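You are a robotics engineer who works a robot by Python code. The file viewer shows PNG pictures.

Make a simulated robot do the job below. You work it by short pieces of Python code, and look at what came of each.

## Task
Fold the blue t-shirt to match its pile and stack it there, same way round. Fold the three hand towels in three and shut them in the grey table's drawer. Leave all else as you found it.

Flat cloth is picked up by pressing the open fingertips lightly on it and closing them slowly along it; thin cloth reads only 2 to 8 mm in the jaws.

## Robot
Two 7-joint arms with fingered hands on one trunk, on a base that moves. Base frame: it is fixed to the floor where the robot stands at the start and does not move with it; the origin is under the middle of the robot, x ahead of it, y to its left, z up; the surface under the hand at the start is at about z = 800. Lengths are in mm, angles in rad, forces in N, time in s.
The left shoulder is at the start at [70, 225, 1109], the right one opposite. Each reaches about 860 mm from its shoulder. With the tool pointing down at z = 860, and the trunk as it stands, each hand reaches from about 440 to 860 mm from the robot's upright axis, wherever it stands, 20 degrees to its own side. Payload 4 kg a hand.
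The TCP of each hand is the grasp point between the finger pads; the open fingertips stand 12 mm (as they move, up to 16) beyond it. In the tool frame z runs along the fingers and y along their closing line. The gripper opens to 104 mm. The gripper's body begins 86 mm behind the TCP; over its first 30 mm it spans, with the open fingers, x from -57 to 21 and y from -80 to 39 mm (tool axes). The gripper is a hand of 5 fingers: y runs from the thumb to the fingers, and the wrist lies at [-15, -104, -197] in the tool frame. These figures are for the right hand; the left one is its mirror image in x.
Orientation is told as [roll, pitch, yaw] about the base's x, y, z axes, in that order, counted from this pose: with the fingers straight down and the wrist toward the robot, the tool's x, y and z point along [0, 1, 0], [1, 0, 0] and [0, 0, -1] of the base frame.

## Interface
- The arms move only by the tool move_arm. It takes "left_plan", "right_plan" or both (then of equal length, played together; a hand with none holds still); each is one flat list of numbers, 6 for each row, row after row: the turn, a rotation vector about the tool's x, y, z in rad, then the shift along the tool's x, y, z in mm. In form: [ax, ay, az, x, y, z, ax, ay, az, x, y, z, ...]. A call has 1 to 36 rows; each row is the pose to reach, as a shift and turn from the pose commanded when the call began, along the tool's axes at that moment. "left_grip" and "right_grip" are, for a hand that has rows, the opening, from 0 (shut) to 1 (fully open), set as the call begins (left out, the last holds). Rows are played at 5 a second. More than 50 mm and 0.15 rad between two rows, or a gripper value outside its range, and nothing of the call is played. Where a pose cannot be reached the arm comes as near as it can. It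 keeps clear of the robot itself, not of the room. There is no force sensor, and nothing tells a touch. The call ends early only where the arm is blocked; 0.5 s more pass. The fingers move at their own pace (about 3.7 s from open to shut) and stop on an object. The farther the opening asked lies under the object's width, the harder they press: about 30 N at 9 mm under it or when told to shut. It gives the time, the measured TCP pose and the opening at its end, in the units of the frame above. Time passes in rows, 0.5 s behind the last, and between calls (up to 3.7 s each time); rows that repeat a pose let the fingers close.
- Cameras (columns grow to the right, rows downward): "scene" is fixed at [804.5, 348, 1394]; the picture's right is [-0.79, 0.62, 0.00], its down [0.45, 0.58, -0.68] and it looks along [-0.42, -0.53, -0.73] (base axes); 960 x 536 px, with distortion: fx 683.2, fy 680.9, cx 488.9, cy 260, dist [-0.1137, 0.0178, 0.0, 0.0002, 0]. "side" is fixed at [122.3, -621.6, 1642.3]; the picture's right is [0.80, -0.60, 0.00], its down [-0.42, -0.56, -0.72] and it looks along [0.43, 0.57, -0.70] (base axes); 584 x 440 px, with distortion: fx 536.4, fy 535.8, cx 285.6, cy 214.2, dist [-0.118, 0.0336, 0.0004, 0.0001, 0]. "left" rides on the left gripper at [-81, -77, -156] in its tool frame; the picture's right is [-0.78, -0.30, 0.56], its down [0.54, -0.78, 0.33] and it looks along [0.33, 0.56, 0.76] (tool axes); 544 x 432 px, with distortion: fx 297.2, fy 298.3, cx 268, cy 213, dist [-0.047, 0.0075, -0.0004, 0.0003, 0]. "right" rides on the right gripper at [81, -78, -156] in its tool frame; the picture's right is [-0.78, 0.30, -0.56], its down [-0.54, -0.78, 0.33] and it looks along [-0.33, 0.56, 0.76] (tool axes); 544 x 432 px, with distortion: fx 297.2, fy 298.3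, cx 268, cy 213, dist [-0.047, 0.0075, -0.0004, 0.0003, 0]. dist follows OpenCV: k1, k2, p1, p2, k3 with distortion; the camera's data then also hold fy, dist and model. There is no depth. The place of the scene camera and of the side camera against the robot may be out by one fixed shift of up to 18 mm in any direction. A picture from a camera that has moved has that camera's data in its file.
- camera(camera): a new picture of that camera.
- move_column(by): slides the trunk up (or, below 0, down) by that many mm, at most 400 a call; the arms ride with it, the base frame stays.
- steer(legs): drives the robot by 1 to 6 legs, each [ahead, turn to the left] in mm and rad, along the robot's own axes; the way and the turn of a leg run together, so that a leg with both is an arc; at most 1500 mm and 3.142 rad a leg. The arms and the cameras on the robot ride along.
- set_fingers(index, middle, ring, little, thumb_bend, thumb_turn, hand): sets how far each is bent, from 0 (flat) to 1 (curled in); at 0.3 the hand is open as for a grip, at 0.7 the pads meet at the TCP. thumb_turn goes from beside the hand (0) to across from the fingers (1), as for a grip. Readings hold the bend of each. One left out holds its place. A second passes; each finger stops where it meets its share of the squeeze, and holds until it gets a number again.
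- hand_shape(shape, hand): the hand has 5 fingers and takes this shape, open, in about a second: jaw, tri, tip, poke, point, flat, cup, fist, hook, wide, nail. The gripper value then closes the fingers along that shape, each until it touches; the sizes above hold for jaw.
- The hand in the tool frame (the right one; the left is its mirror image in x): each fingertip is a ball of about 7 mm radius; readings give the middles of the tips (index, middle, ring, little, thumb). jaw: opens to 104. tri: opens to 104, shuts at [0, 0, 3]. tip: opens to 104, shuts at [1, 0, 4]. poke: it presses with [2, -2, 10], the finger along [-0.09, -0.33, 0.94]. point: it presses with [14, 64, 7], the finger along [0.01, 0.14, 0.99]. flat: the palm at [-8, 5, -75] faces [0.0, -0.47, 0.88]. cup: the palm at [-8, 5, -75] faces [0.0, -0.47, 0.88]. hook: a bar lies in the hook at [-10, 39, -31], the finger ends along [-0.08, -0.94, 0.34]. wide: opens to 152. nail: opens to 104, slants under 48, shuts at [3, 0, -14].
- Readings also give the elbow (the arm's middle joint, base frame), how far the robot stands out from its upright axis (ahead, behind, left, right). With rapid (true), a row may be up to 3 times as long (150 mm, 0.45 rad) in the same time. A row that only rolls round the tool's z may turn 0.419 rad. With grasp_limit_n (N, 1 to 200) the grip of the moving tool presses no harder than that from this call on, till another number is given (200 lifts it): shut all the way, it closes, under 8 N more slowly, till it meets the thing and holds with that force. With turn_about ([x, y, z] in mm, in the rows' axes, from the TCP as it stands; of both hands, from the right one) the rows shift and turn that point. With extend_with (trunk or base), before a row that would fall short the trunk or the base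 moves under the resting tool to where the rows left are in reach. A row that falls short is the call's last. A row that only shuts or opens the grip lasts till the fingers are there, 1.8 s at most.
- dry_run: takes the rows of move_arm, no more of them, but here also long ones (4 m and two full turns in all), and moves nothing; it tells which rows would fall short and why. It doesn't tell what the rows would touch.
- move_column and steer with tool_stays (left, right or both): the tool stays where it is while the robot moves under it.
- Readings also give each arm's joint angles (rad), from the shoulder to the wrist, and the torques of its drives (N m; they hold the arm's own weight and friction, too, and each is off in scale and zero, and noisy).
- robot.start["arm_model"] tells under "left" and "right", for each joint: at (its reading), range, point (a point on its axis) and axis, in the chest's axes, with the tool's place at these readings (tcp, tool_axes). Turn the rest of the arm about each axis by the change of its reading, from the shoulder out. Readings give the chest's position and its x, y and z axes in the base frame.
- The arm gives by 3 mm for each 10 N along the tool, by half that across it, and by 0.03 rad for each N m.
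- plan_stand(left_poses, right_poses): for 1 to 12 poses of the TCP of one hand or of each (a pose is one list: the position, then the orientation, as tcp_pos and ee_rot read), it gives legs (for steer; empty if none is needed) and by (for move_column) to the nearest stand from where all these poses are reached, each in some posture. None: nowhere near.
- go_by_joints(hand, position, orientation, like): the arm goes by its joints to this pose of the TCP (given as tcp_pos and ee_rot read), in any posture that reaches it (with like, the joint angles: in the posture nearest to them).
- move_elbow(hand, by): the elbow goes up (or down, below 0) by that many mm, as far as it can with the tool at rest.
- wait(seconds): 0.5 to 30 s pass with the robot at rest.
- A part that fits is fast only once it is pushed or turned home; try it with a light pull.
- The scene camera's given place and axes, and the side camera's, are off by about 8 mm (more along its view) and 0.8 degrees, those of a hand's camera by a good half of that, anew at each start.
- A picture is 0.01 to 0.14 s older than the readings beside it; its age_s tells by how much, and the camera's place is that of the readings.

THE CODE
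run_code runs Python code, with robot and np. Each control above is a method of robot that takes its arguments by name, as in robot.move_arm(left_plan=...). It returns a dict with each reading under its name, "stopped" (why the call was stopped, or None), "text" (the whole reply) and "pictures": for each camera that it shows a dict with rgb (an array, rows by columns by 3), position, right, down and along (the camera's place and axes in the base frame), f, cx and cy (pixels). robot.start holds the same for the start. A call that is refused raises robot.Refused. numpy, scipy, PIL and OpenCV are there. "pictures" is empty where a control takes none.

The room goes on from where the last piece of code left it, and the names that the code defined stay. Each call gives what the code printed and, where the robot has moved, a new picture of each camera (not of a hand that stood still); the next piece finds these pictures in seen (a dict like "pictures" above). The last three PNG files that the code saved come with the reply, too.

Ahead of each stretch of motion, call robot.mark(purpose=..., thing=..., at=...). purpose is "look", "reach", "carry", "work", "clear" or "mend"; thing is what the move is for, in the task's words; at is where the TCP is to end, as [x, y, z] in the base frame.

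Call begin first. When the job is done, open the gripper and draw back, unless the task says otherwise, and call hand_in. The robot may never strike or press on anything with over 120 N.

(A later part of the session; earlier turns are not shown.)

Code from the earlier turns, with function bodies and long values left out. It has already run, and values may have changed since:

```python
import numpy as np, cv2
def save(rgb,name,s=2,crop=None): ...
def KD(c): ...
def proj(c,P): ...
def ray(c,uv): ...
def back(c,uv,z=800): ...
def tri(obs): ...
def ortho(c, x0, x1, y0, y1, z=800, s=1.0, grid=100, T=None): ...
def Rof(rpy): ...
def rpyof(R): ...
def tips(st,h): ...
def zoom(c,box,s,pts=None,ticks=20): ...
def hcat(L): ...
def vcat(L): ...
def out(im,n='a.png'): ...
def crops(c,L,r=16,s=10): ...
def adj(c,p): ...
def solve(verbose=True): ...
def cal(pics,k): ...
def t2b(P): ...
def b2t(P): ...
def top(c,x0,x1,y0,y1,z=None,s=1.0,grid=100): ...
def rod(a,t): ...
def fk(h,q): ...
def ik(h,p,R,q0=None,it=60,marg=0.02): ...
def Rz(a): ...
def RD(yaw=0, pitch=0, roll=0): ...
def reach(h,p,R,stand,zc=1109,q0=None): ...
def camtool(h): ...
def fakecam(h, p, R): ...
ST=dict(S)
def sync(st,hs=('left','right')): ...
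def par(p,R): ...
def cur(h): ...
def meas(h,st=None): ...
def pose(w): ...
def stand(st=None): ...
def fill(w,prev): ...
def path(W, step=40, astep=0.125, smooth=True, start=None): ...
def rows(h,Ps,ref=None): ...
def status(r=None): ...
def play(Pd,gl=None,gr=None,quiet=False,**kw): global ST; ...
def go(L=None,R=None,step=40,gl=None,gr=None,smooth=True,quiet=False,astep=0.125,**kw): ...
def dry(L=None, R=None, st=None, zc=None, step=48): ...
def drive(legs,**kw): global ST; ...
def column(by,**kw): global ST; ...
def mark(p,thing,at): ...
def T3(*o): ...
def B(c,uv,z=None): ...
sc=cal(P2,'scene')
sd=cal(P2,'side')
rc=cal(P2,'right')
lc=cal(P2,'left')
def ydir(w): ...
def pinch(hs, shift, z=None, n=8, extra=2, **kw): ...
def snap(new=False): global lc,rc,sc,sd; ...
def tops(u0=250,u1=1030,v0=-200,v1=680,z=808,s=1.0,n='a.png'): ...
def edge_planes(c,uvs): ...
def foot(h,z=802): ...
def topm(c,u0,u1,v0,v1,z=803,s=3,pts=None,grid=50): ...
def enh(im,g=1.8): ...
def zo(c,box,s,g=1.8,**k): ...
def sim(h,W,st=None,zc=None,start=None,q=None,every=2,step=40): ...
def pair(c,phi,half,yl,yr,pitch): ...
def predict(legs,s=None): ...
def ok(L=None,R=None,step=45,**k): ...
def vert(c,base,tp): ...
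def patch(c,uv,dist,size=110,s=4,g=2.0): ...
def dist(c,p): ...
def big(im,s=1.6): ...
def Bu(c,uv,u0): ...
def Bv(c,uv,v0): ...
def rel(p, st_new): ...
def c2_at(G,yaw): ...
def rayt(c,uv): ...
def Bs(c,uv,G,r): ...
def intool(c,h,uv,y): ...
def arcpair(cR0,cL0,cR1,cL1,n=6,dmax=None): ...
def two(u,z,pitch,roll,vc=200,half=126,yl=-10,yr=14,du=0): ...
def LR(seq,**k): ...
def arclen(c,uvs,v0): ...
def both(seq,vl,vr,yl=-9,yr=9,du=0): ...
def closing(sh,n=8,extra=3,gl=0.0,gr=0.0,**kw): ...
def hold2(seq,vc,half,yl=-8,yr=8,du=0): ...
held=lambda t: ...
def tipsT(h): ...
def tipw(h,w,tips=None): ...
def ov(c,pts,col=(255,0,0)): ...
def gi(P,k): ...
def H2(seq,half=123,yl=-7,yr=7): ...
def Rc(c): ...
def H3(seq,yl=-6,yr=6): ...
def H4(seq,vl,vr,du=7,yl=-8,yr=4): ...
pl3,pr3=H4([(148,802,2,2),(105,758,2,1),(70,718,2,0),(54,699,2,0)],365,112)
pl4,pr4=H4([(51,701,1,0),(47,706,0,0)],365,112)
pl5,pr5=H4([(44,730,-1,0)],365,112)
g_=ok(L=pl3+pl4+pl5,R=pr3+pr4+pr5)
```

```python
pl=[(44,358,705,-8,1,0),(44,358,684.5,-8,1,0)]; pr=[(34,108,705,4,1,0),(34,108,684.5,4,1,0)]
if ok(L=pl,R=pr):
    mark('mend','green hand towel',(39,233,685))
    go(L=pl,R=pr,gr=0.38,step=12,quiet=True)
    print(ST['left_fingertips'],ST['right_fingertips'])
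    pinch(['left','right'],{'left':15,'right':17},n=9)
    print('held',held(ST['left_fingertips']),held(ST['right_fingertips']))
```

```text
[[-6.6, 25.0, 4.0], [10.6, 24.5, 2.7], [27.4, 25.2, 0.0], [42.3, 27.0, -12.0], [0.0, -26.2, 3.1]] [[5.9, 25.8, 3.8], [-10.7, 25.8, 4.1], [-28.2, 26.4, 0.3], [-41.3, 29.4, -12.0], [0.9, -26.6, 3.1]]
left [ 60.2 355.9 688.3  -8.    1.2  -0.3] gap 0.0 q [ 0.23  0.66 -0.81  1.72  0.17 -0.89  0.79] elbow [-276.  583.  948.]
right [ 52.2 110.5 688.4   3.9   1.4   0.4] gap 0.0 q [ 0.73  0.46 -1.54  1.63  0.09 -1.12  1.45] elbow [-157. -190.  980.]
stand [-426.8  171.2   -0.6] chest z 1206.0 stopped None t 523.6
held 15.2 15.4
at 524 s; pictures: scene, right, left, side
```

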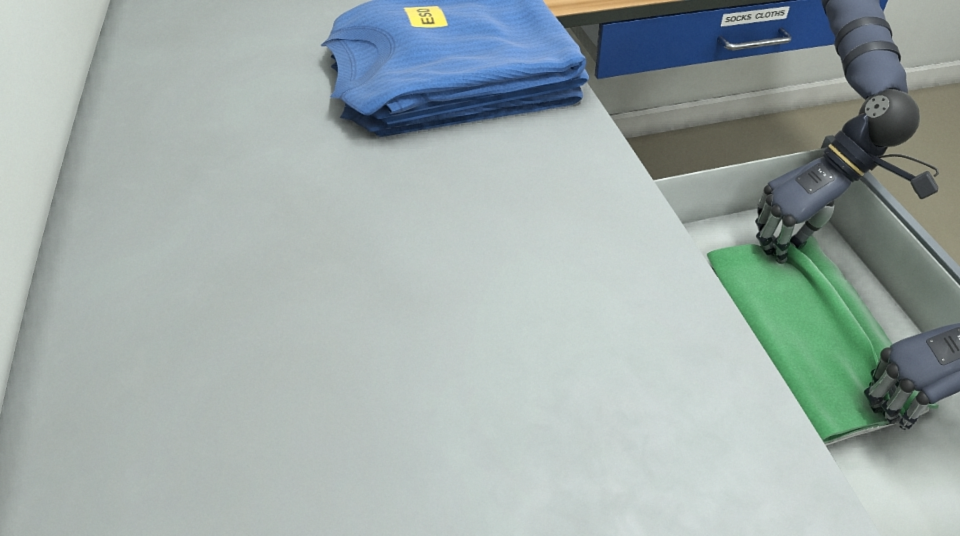

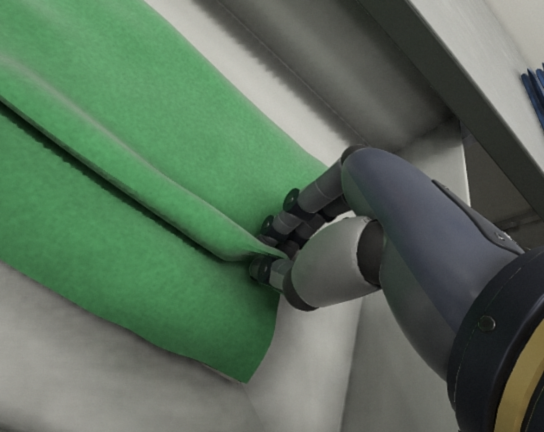

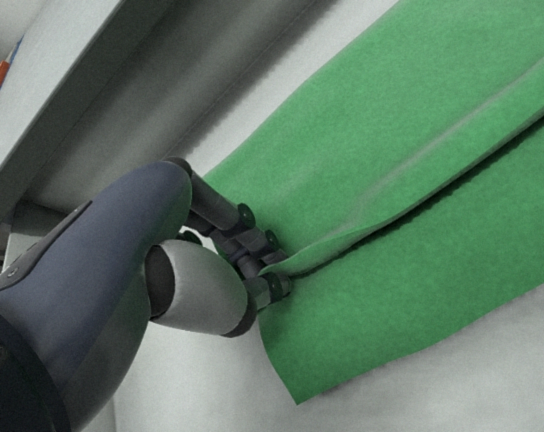

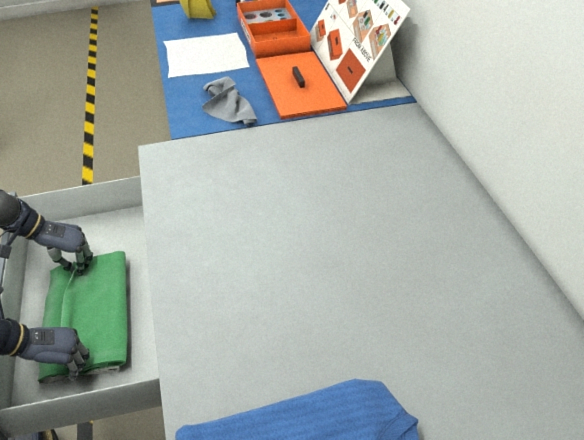

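```python
pl=[(70,357,720,-8,2,-1),(108,360,785,-8,2,-2),(146,361,838,-8,2,-3)]; pr=[(61,110,720,4,2,1),(97,110,785,4,2,2),(134,110,838,4,2,3)]
if ok(L=pl,R=pr):
    mark('work','green hand towel',(140,235,838))
    go(L=pl,R=pr,step=20)
    print('held',held(ST['left_fingertips']),held(ST['right_fingertips']))
```

```text
left [147.6 360.8 836.9  -8.    1.6  -3.1] gap 0.0 q [ 0.55  0.69 -0.72  1.78  0.54 -1.15  0.62] elbow [-202.  589.  990.]
right [135.1 109.9 837.6   3.9   1.8   3. ] gap 0.0 q [ 1.    0.5  -1.39  1.73  0.45 -1.23  1.25] elbow [-107. -203. 1048.]
stand [-426.8  171.2   -0.7] chest z 1206.1 stopped None t 526.0
held 12.950000000000001 15.2
at 526 s; pictures: scene, right, left, side
```

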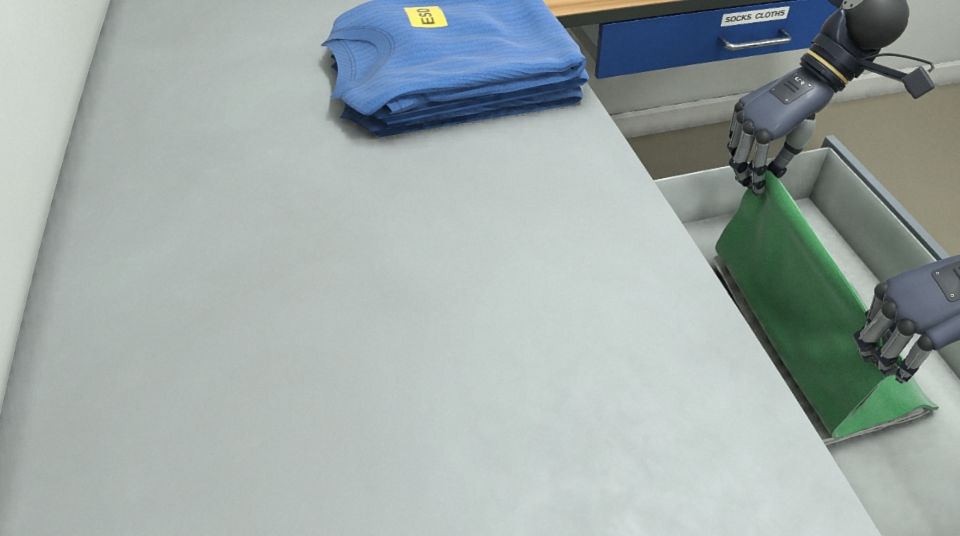

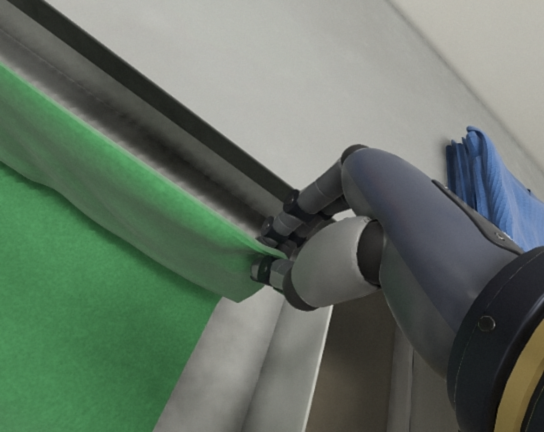

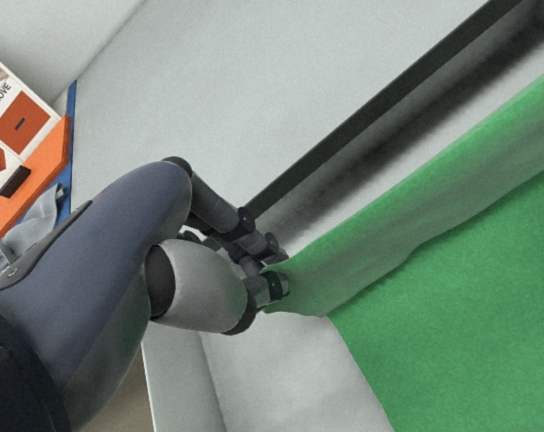

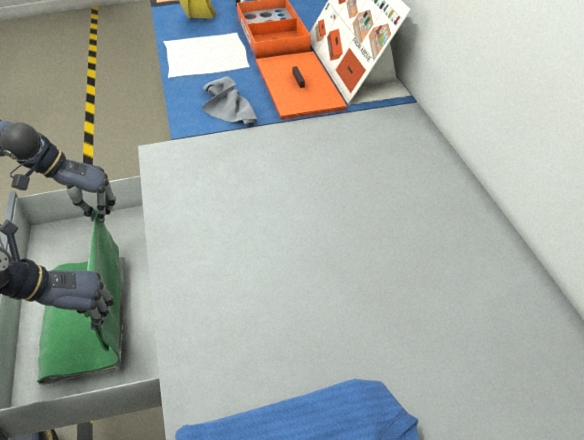

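```python
snap()
out(zo(sd,(20,240,150,400),6,1.5),'a.png'); out(zo(sc,(790,340,950,460),6,1.5),'b.png')
out(hcat([zo(lc,(240,250,380,350),4.5,1.8),zo(rc,(160,230,300,330),4.5,1.8)]),'c.png')
print('hem',B(sd,[(38,380),(47,300)],674).round(),B(sc,[(937,407)],676).round())
print('flapL',T3((sc,(833,433)),(lc,(324,317))))
print('flapR',T3((sd,(108,349)),(rc,(239,302))))
```

```text
hem [[-21.  91. 674.]
 [-13. 293. 674.]] [[ -7. 382. 676.]]
[148.3 381.7 693.1] [3.8 3.8]
flapL [148.3  381.66 693.07]
[136.3  82.7 743. ] [1.9 1.9]
flapR [136.29  82.72 743.05]
at 526 s; pictures: a.png, b.png, c.png
```

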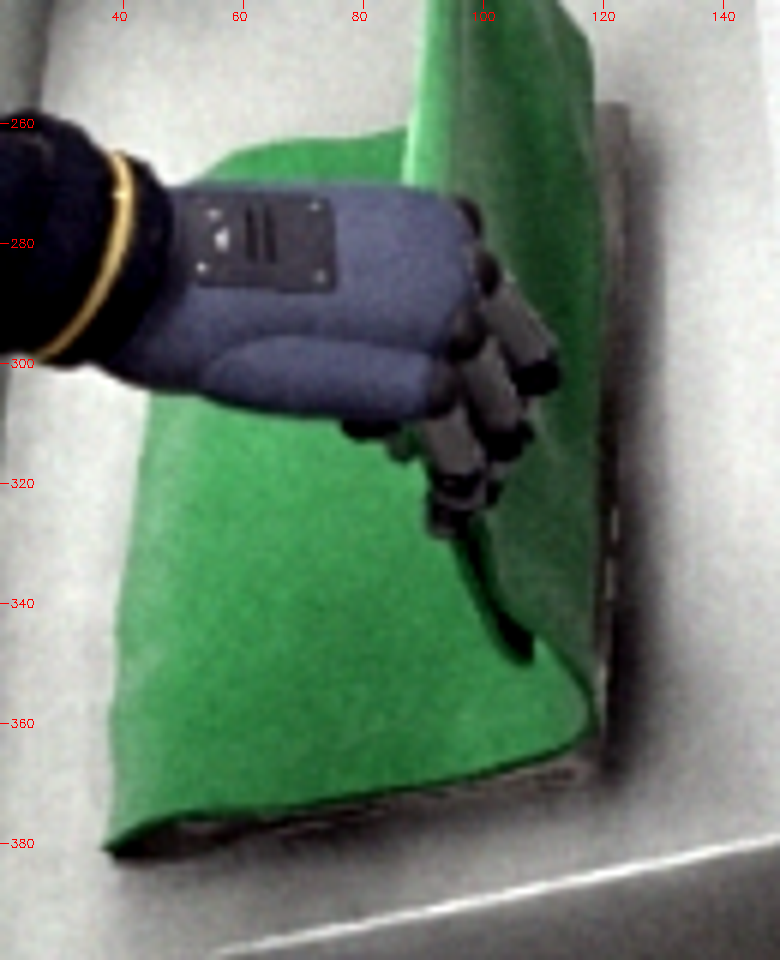

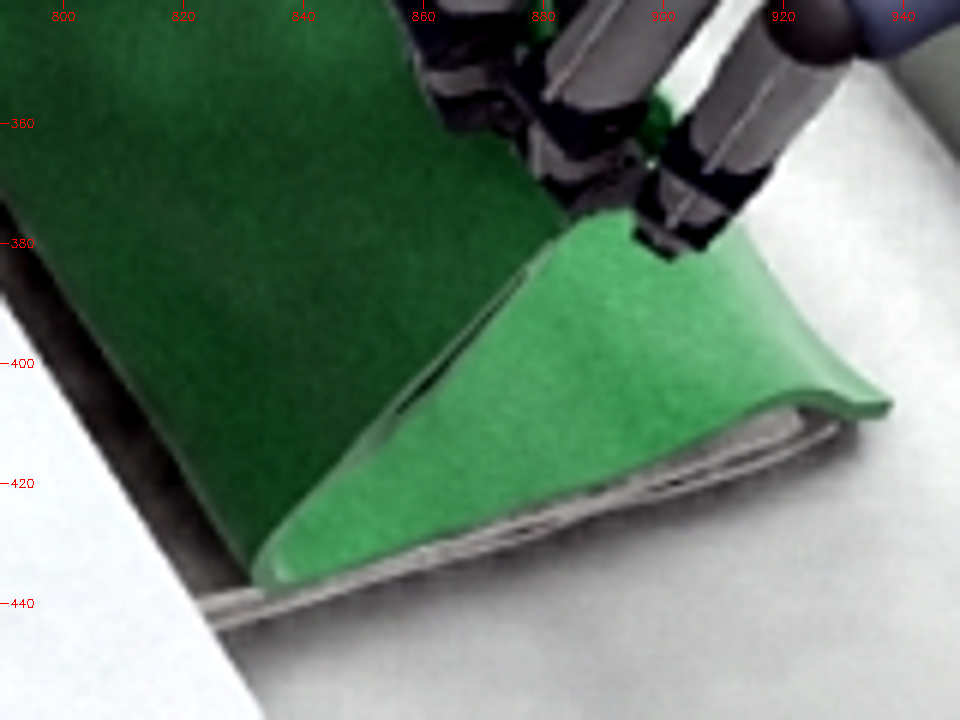

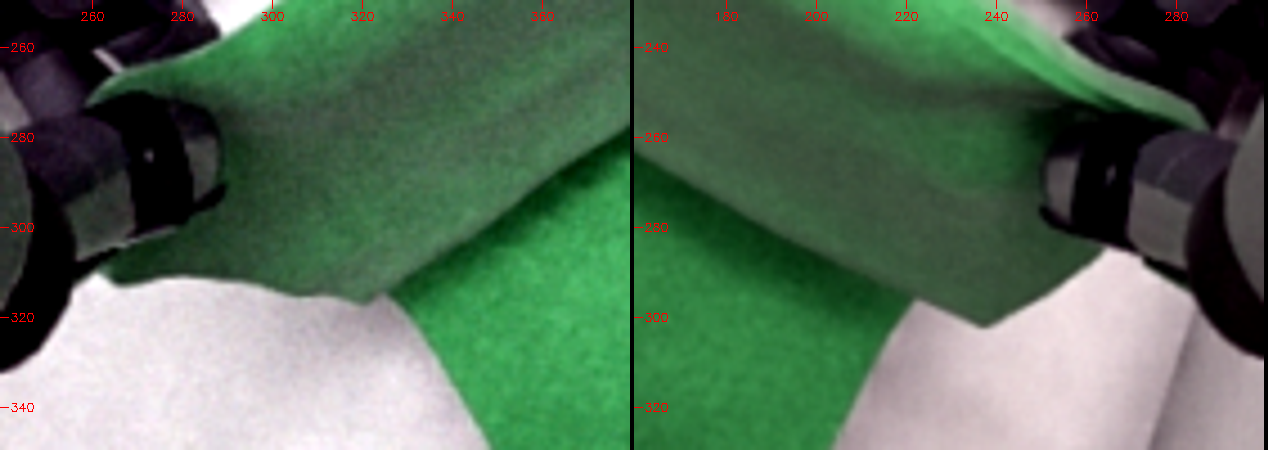

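```python
pl=[(118,361,806,-8,3,-2),(78,361,761,-8,4,-1),(44,361,720,-8,5,0),(27,361,699,-8,5,0)]
pr=[(108,110,806,4,3,2),(72,110,761,4,4,1),(42,110,720,4,5,0),(25,110,699,4,5,0)]
pl4=[(23,361,701,-8,3,0),(17,361,707,-8,1,0)]; pr4=[(20,110,701,4,3,0),(13,110,707,4,1,0)]
pl5=[(8,359,742,-8,-6,0)]; pr5=[(4,109,742,4,-6,0)]
g_=ok(L=pl+pl4+pl5,R=pr+pr4+pr5); print(g_)
if g_:
    mark('mend','green hand towel',(26,235,699))
    go(L=pl,R=pr,step=18,quiet=True)
    go(L=pl4,R=pr4,gl=0.36,gr=0.48,step=2.2,quiet=True)
    go(L=pl5,R=pr5,step=13)
```

```text
True
left [ 10.1 359.8 740.7  -8.   -6.1   0.1] gap 37.6 q [ 0.23  0.78 -0.79  1.98  0.31 -1.15  0.8 ] elbow [-283.  611.  970.]
right [  5.2 108.6 741.7   3.8  -6.1   0.1] gap 49.8 q [ 0.78  0.53 -1.52  1.88  0.28 -1.34  1.4 ] elbow [-151. -210.  998.]
stand [-426.8  171.2   -0.7] chest z 1205.8 stopped None t 532.7
at 533 s; pictures: scene, right, left, side
```

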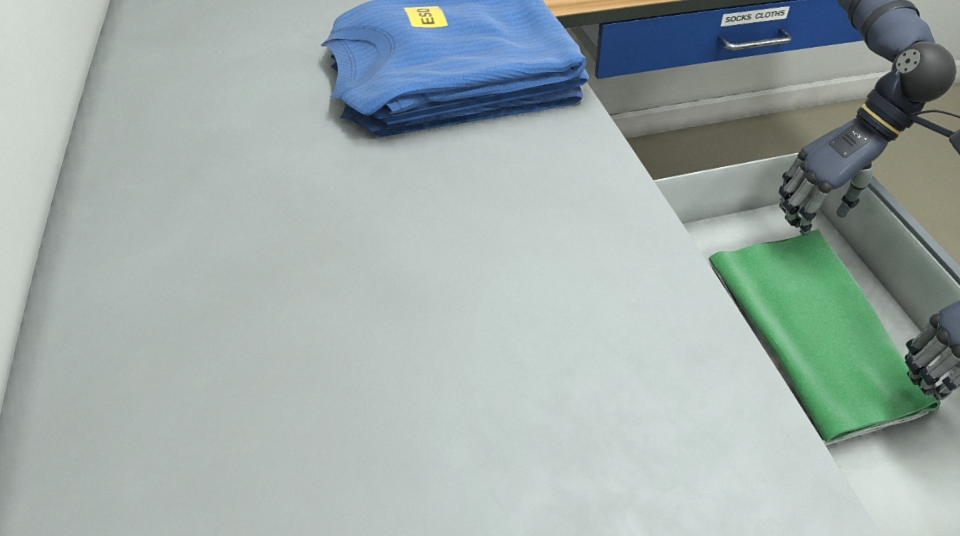

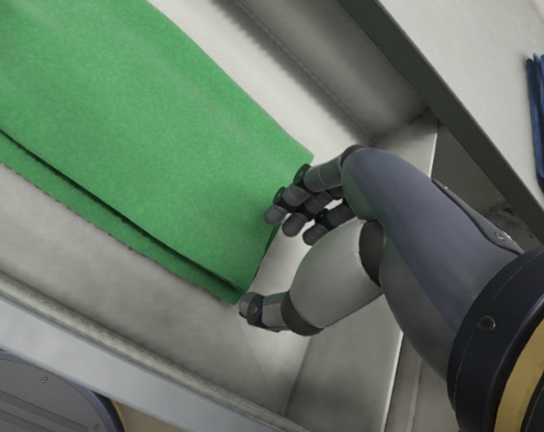

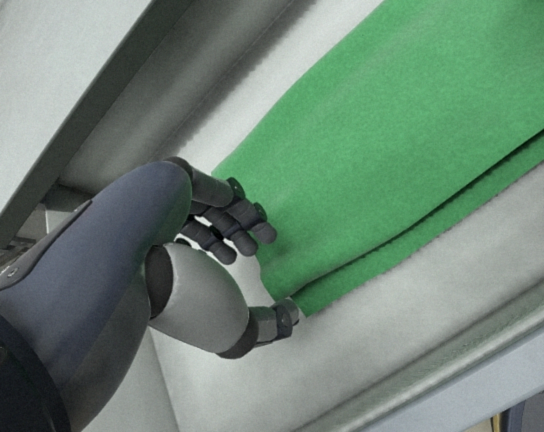

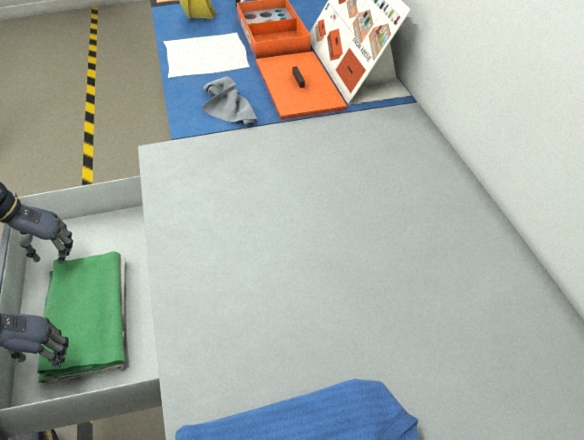

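```python
snap()
out(zo(lc,(200,150,460,350),4,1.5),'a.png'); out(zo(rc,(80,140,340,340),4,1.5),'b.png'); out(hcat([zo(sd,(20,240,150,400),4.5,1.5),zo(sc,(800,340,960,460),6,1.5)]),'c.png')
print('L crease1',B(lc,[(295,292),(330,273),(380,246),(450,198),(540,134)],684).round())
print('R crease1',B(rc,[(246,292),(190,259),(130,220),(60,172),(5,131)],684).round())
print('hem',B(lc,[(307,317),(430,241)],674).round(),B(rc,[(235,305),(120,241)],674).round())
print('crease2',B(lc,[(212,173),(330,48)],686).round(),B(rc,[(312,155),(200,50)],686).round(),B(sd,[(121,253),(124,362)],686).round())
print('corner R',T3((rc,(246,292)),(sc,(819,231))),'corner L',T3((sc,(937,402)),(sd,(53,263))))
```

```text
L crease1 [[  5. 375. 684.]
 [ -0. 342. 684.]
 [ -7. 301. 684.]
 [-10. 246. 684.]
 [-13. 184. 684.]]
R crease1 [[ -7.  88. 684.]
 [ -9. 141. 684.]
 [ -9. 192. 684.]
 [ -8. 246. 684.]
 [ -6. 285. 684.]]
hem [[-14. 381. 674.]
 [-22. 273. 674.]] [[-18.  87. 674.]
 [-23. 189. 674.]]
crease2 [[160. 387. 686.]
 [164. 220. 686.]] [[156.  88. 686.]
 [161. 238. 686.]] [[161. 383. 686.]
 [155.  84. 686.]]
[-11.7  95.5 700.8] [0.5 0.5]
[  3.5 382.8 694.7] [1.1 1.1]
corner R [-11.71  95.52 700.78] corner L [  3.53 382.76 694.72]
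at 533 s; pictures: a.png, b.png, c.png
```

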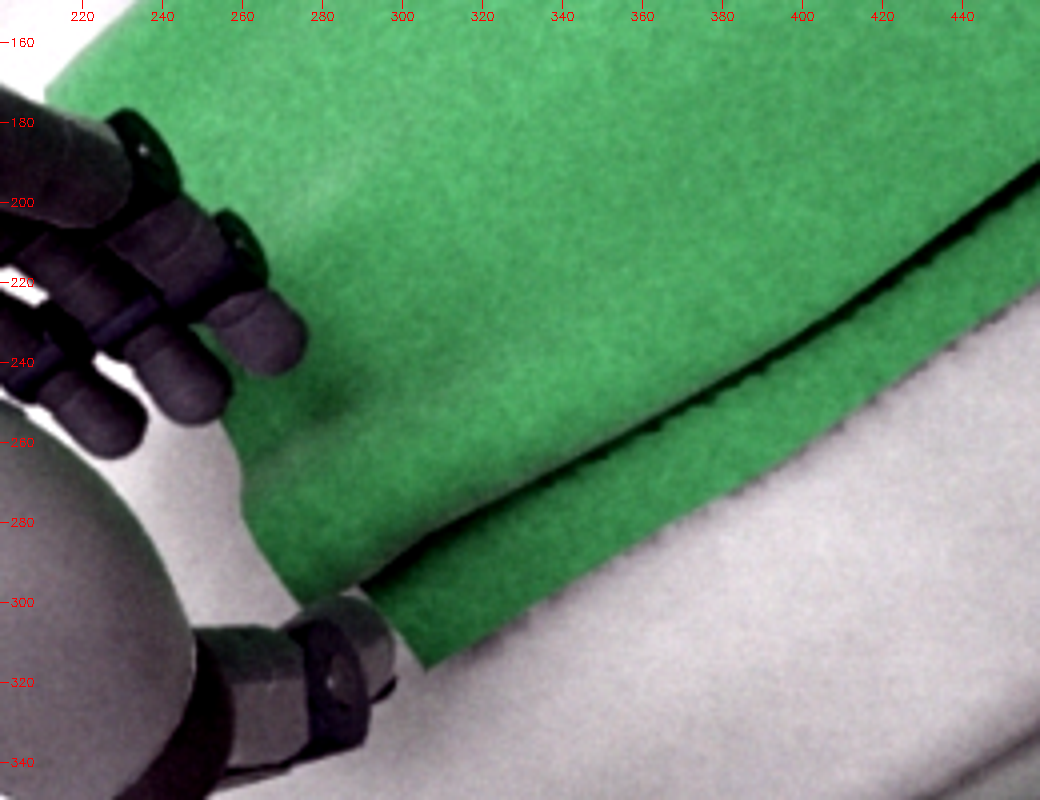

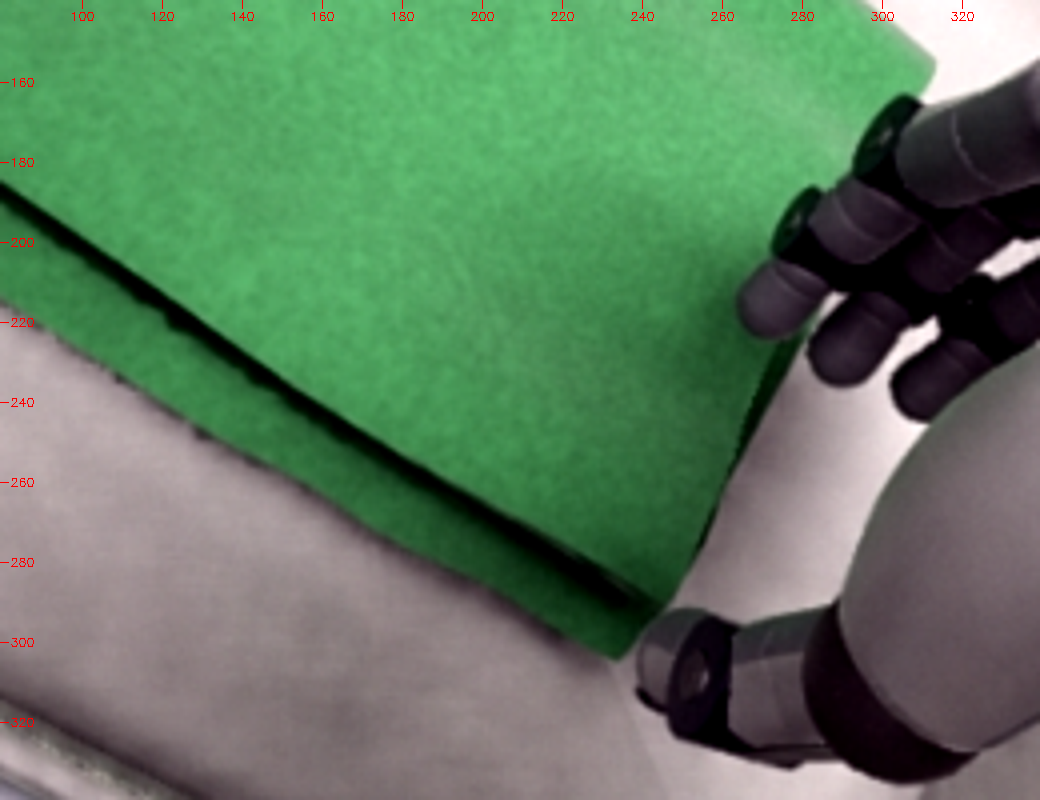

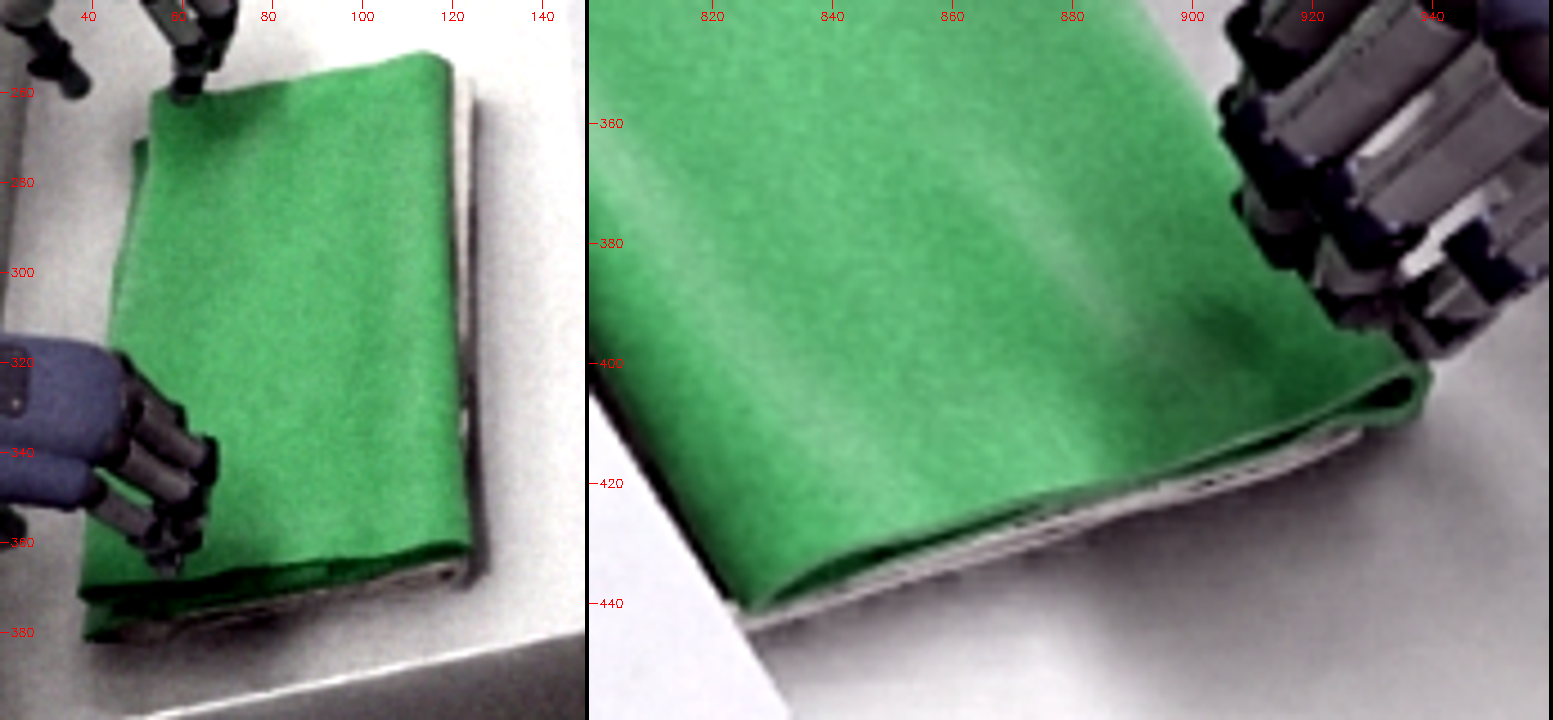

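```python
def bytip(h,u,v,z,yaw,pitch):
    t=np.array(ST[h+'_fingertips'],float); m=(t[0]+t[1])/2; m[0]=0
    p=np.array([u,v,z])-RD(yaw,pitch,0)@m
    return np.r_[p,yaw,pitch,0]
wl=bytip('left',39,356,686,-6,-12); wr=bytip('right',41,112,686,3,-15)
print(wl.round(1),wr.round(1)); print(tipw('left',wl).round()); print(tipw('right',wr).round())
def closing2(tot,rate=14.0,lead=0.1,extra=2,**kw):
    n=int(np.ceil(max(abs(x) for x in tot.values())/rate/0.2))+extra; Pq={}
    for h,s in tot.items():
        c_=cur(h); y=RD(*c_[3:6])[:,1]
        Pq[h]=np.array([np.r_[c_[:3]+y*np.sign(s)*min(abs(s),rate*(0.2*(i+1)+lead)),c_[3:]] for i in range(n)])
    play(Pq,gl=0.0 if 'left' in tot else None,gr=0.0 if 'right' in tot else None,**kw)
up=np.array([0,0,18,0,0,0])
if ok(L=[wl+up,wl],R=[wr+up,wr]):
    mark('mend','green hand towel',(13,235,695))
    go(L=[wl+up,wl],R=[wr+up,wr],step=12)
```

```text
[ 14.9 358.5 694.8  -6.  -12.    0. ] [ 10.9 110.4 698.1   3.  -15.    0. ]
[[ 39. 349. 686.]
 [ 40. 368. 686.]
 [ 44. 383. 689.]
 [ 50. 397. 701.]
 [-12. 361. 697.]]
[[ 41. 118. 687.]
 [ 42. 101. 685.]
 [ 43.  84. 689.]
 [ 50.  70. 701.]
 [-22. 109. 705.]]
left [ 17.  359.  695.6  -6.  -11.7  -0. ] gap 37.4 q [ 0.26  0.69 -0.82  1.8   0.36 -1.14  0.76] elbow [-270.  587.  954.]
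right [ 12.6 110.3 699.3   3.  -14.9  -0.1] gap 49.2 q [ 0.78  0.45 -1.49  1.67  0.45 -1.25  1.29] elbow [-145. -188.  989.]
stand [-426.8  171.2   -0.7] chest z 1206.0 stopped None t 533.9
at 534 s; pictures: scene, right, left, side
```

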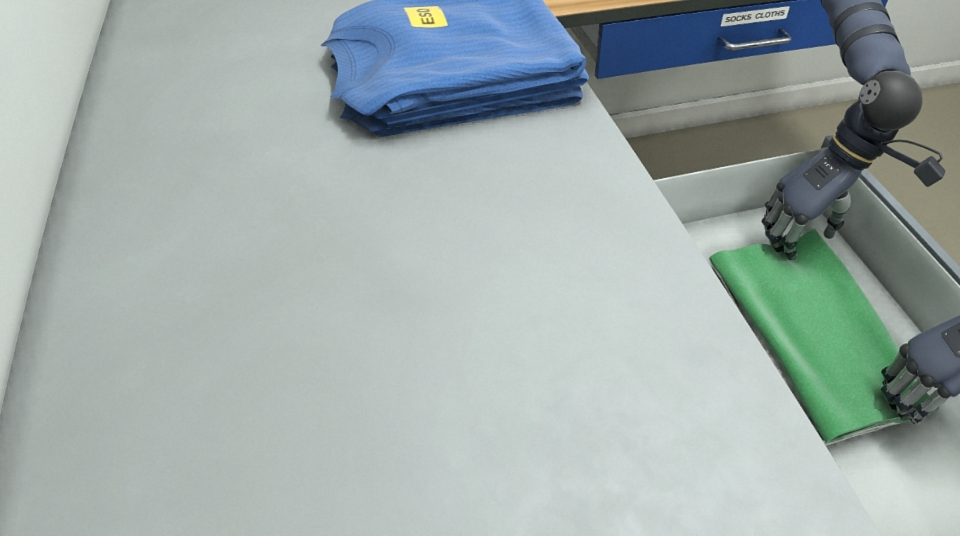

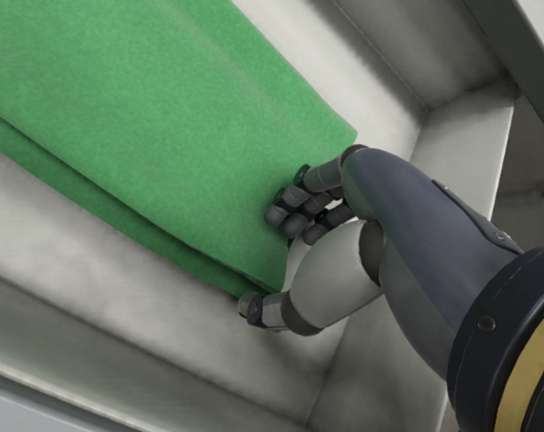

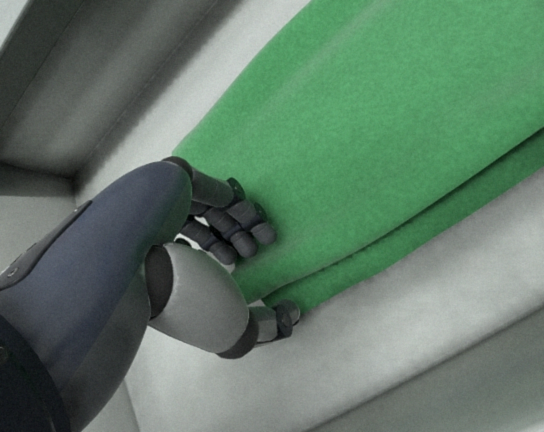

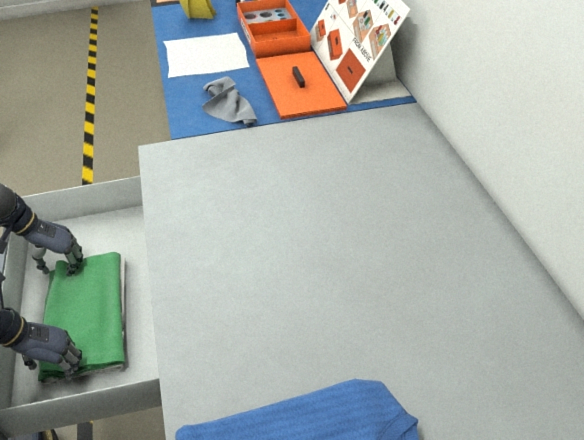

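```python
snap()
out(hcat([zo(lc,(210,200,370,350),4,1.7),zo(rc,(170,190,330,340),4,1.7)]),'a.png'); out(hcat([zo(sd,(20,235,100,295),7,1.5),zo(sc,(770,205,860,275),7,1.5)]),'b.png')
print(T3((rc,(281,292)),(sc,(816,230))),T3((lc,(247,302)),(sd,(55,263))))
print(tipw('left',meas('left')).round(),tipw('right',meas('right')).round())
```

```text
[ -4.5  95.8 705.5] [0.9 0.9]
[  7.6 382.7 695.3] [0.6 0.6]
[ -4.46  95.75 705.49] [  7.59 382.72 695.29]
[[ 40. 351. 687.]
 [ 43. 367. 687.]
 [ 46. 383. 690.]
 [ 52. 398. 702.]
 [-10. 362. 698.]] [[ 41. 118. 687.]
 [ 42. 101. 688.]
 [ 45.  84. 691.]
 [ 52.  70. 702.]
 [-20. 109. 706.]]
at 534 s; pictures: a.png, b.png
```

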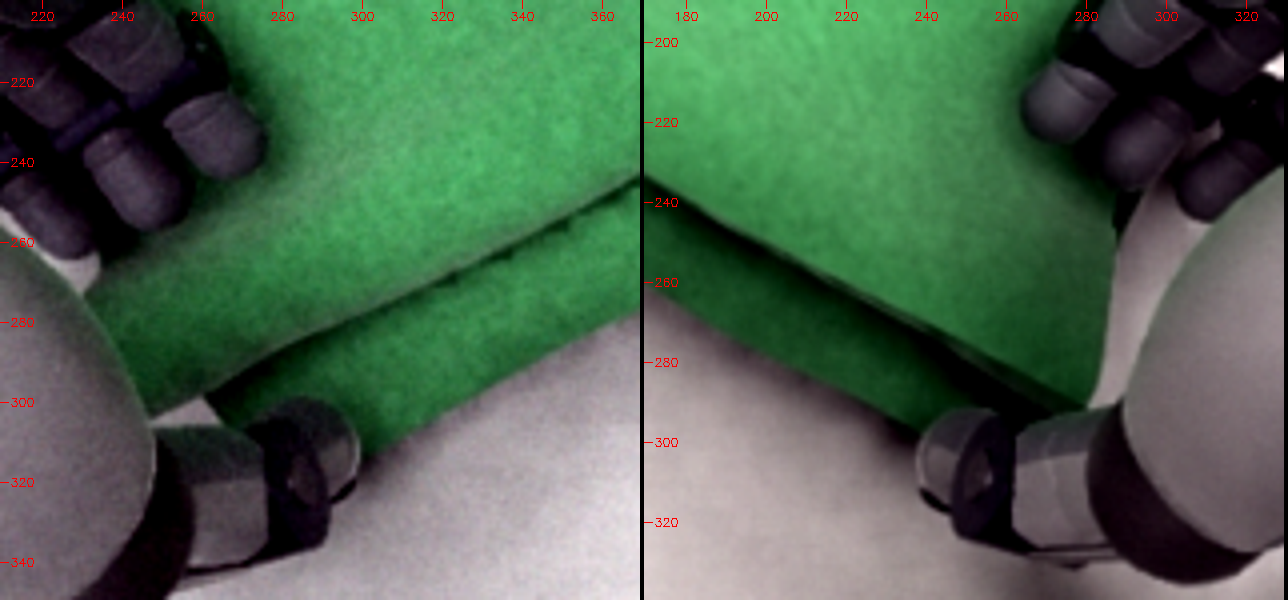

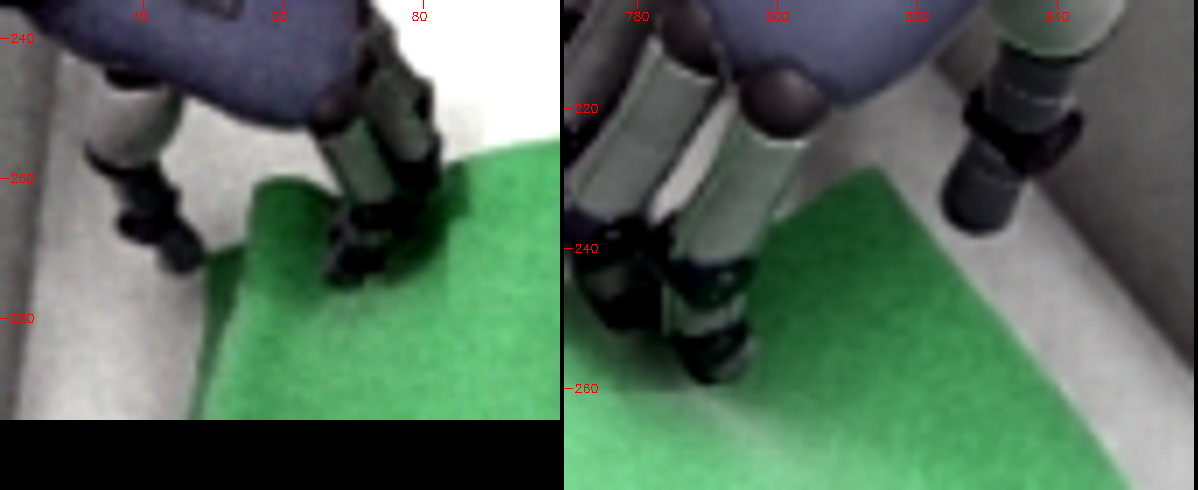

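```python
wl=bytip('left',39,356,685.5,-6,-13); wr=bytip('right',41,112,686,3,-22)
print(tipw('left',wl).round()[[0,1,4]],tipw('right',wr).round()[[0,1,4]])
if ok(L=[wl],R=[wr]):
    go(L=[wl],R=[wr],step=5,astep=0.06,quiet=True)
    closing2({'left':16,'right':22})
    print('held',held(ST['left_fingertips']),held(ST['right_fingertips']))
```

```text
[[ 38. 350. 685.]
 [ 40. 367. 686.]
 [-12. 361. 697.]] [[ 41. 118. 686.]
 [ 41. 101. 686.]
 [-18. 109. 712.]]
left [ 32.  356.2 692.   -6.  -12.9  -0.3] gap 0.0 q [ 0.31  0.65 -0.82  1.73  0.4  -1.14  0.72] elbow [-257.  579.  952.]
right [ 35.2 111.6 694.    3.  -21.9   0. ] gap 0.0 q [ 0.83  0.39 -1.46  1.49  0.65 -1.23  1.15] elbow [-128. -169.  997.]
stand [-426.8  171.2   -0.7] chest z 1205.7 stopped None t 537.3
held 15.1 15.15
at 537 s; pictures: scene, right, left, side
```

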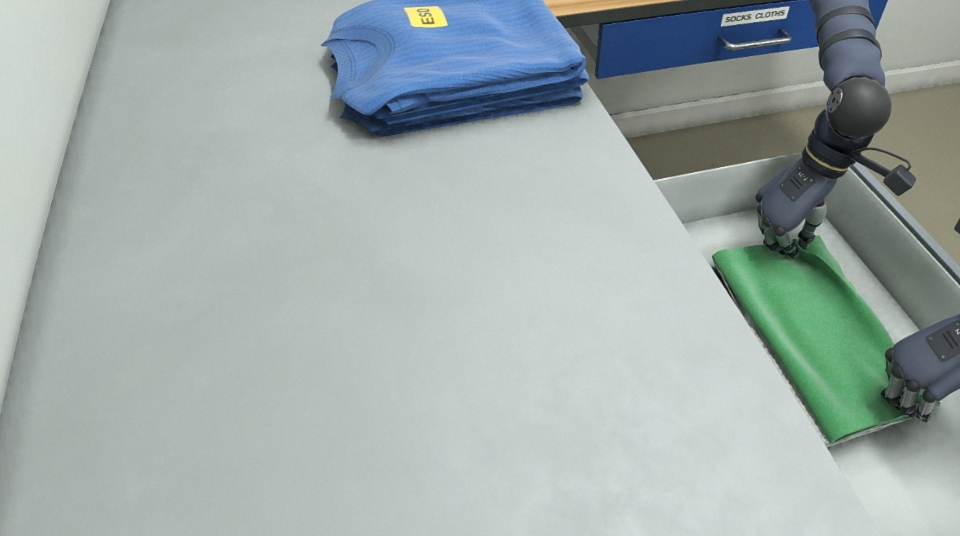

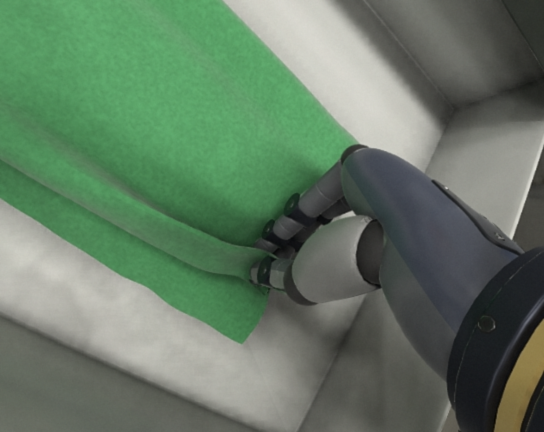

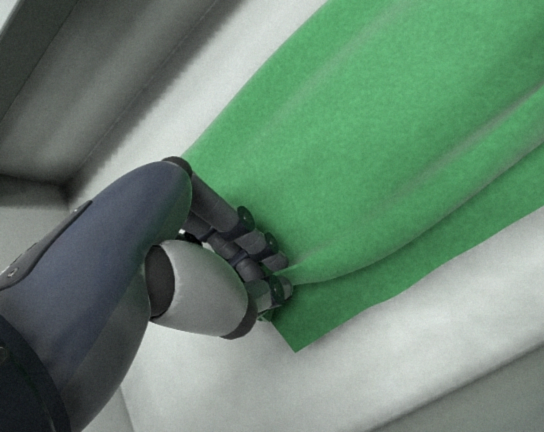

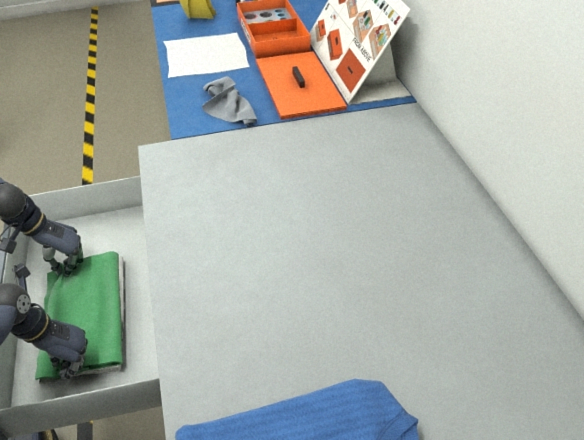

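```python
pl=[(48,357,725,-6,-9,-1),(92,359,788,-7,-3,-2),(138,361,838,-8,1,-3)]; pr=[(48,111,727,3,-15,1),(87,110,788,4,-5,2),(130,110,838,4,1,3)]
if ok(L=pl,R=pr):
    mark('work','green hand towel',(134,235,838))
    go(L=pl,R=pr,step=20)
    print('held',held(ST['left_fingertips']),held(ST['right_fingertips']))
    snap(new=True)
    out(zo(sd,(20,240,150,400),6,1.5),'a.png'); out(zo(sc,(790,340,950,460),6,1.5),'b.png')
    out(hcat([zo(lc,(240,250,380,350),4.5,1.8),zo(rc,(160,230,300,330),4.5,1.8)]),'c.png')
```

```text
left [140.1 361.2 836.6  -7.7   0.9  -3. ] gap 0.0 q [ 0.54  0.69 -0.71  1.8   0.54 -1.17  0.63] elbow [-206.  590.  988.]
right [132.1 109.9 837.3   3.8   0.7   3. ] gap 0.0 q [ 1.    0.5  -1.38  1.74  0.47 -1.24  1.24] elbow [-107. -202. 1047.]
stand [-426.8  171.2   -0.7] chest z 1205.7 stopped None t 539.7
held 13.85 14.0
at 540 s; pictures: scene, right, left, side, a.png, b.png, c.png
```

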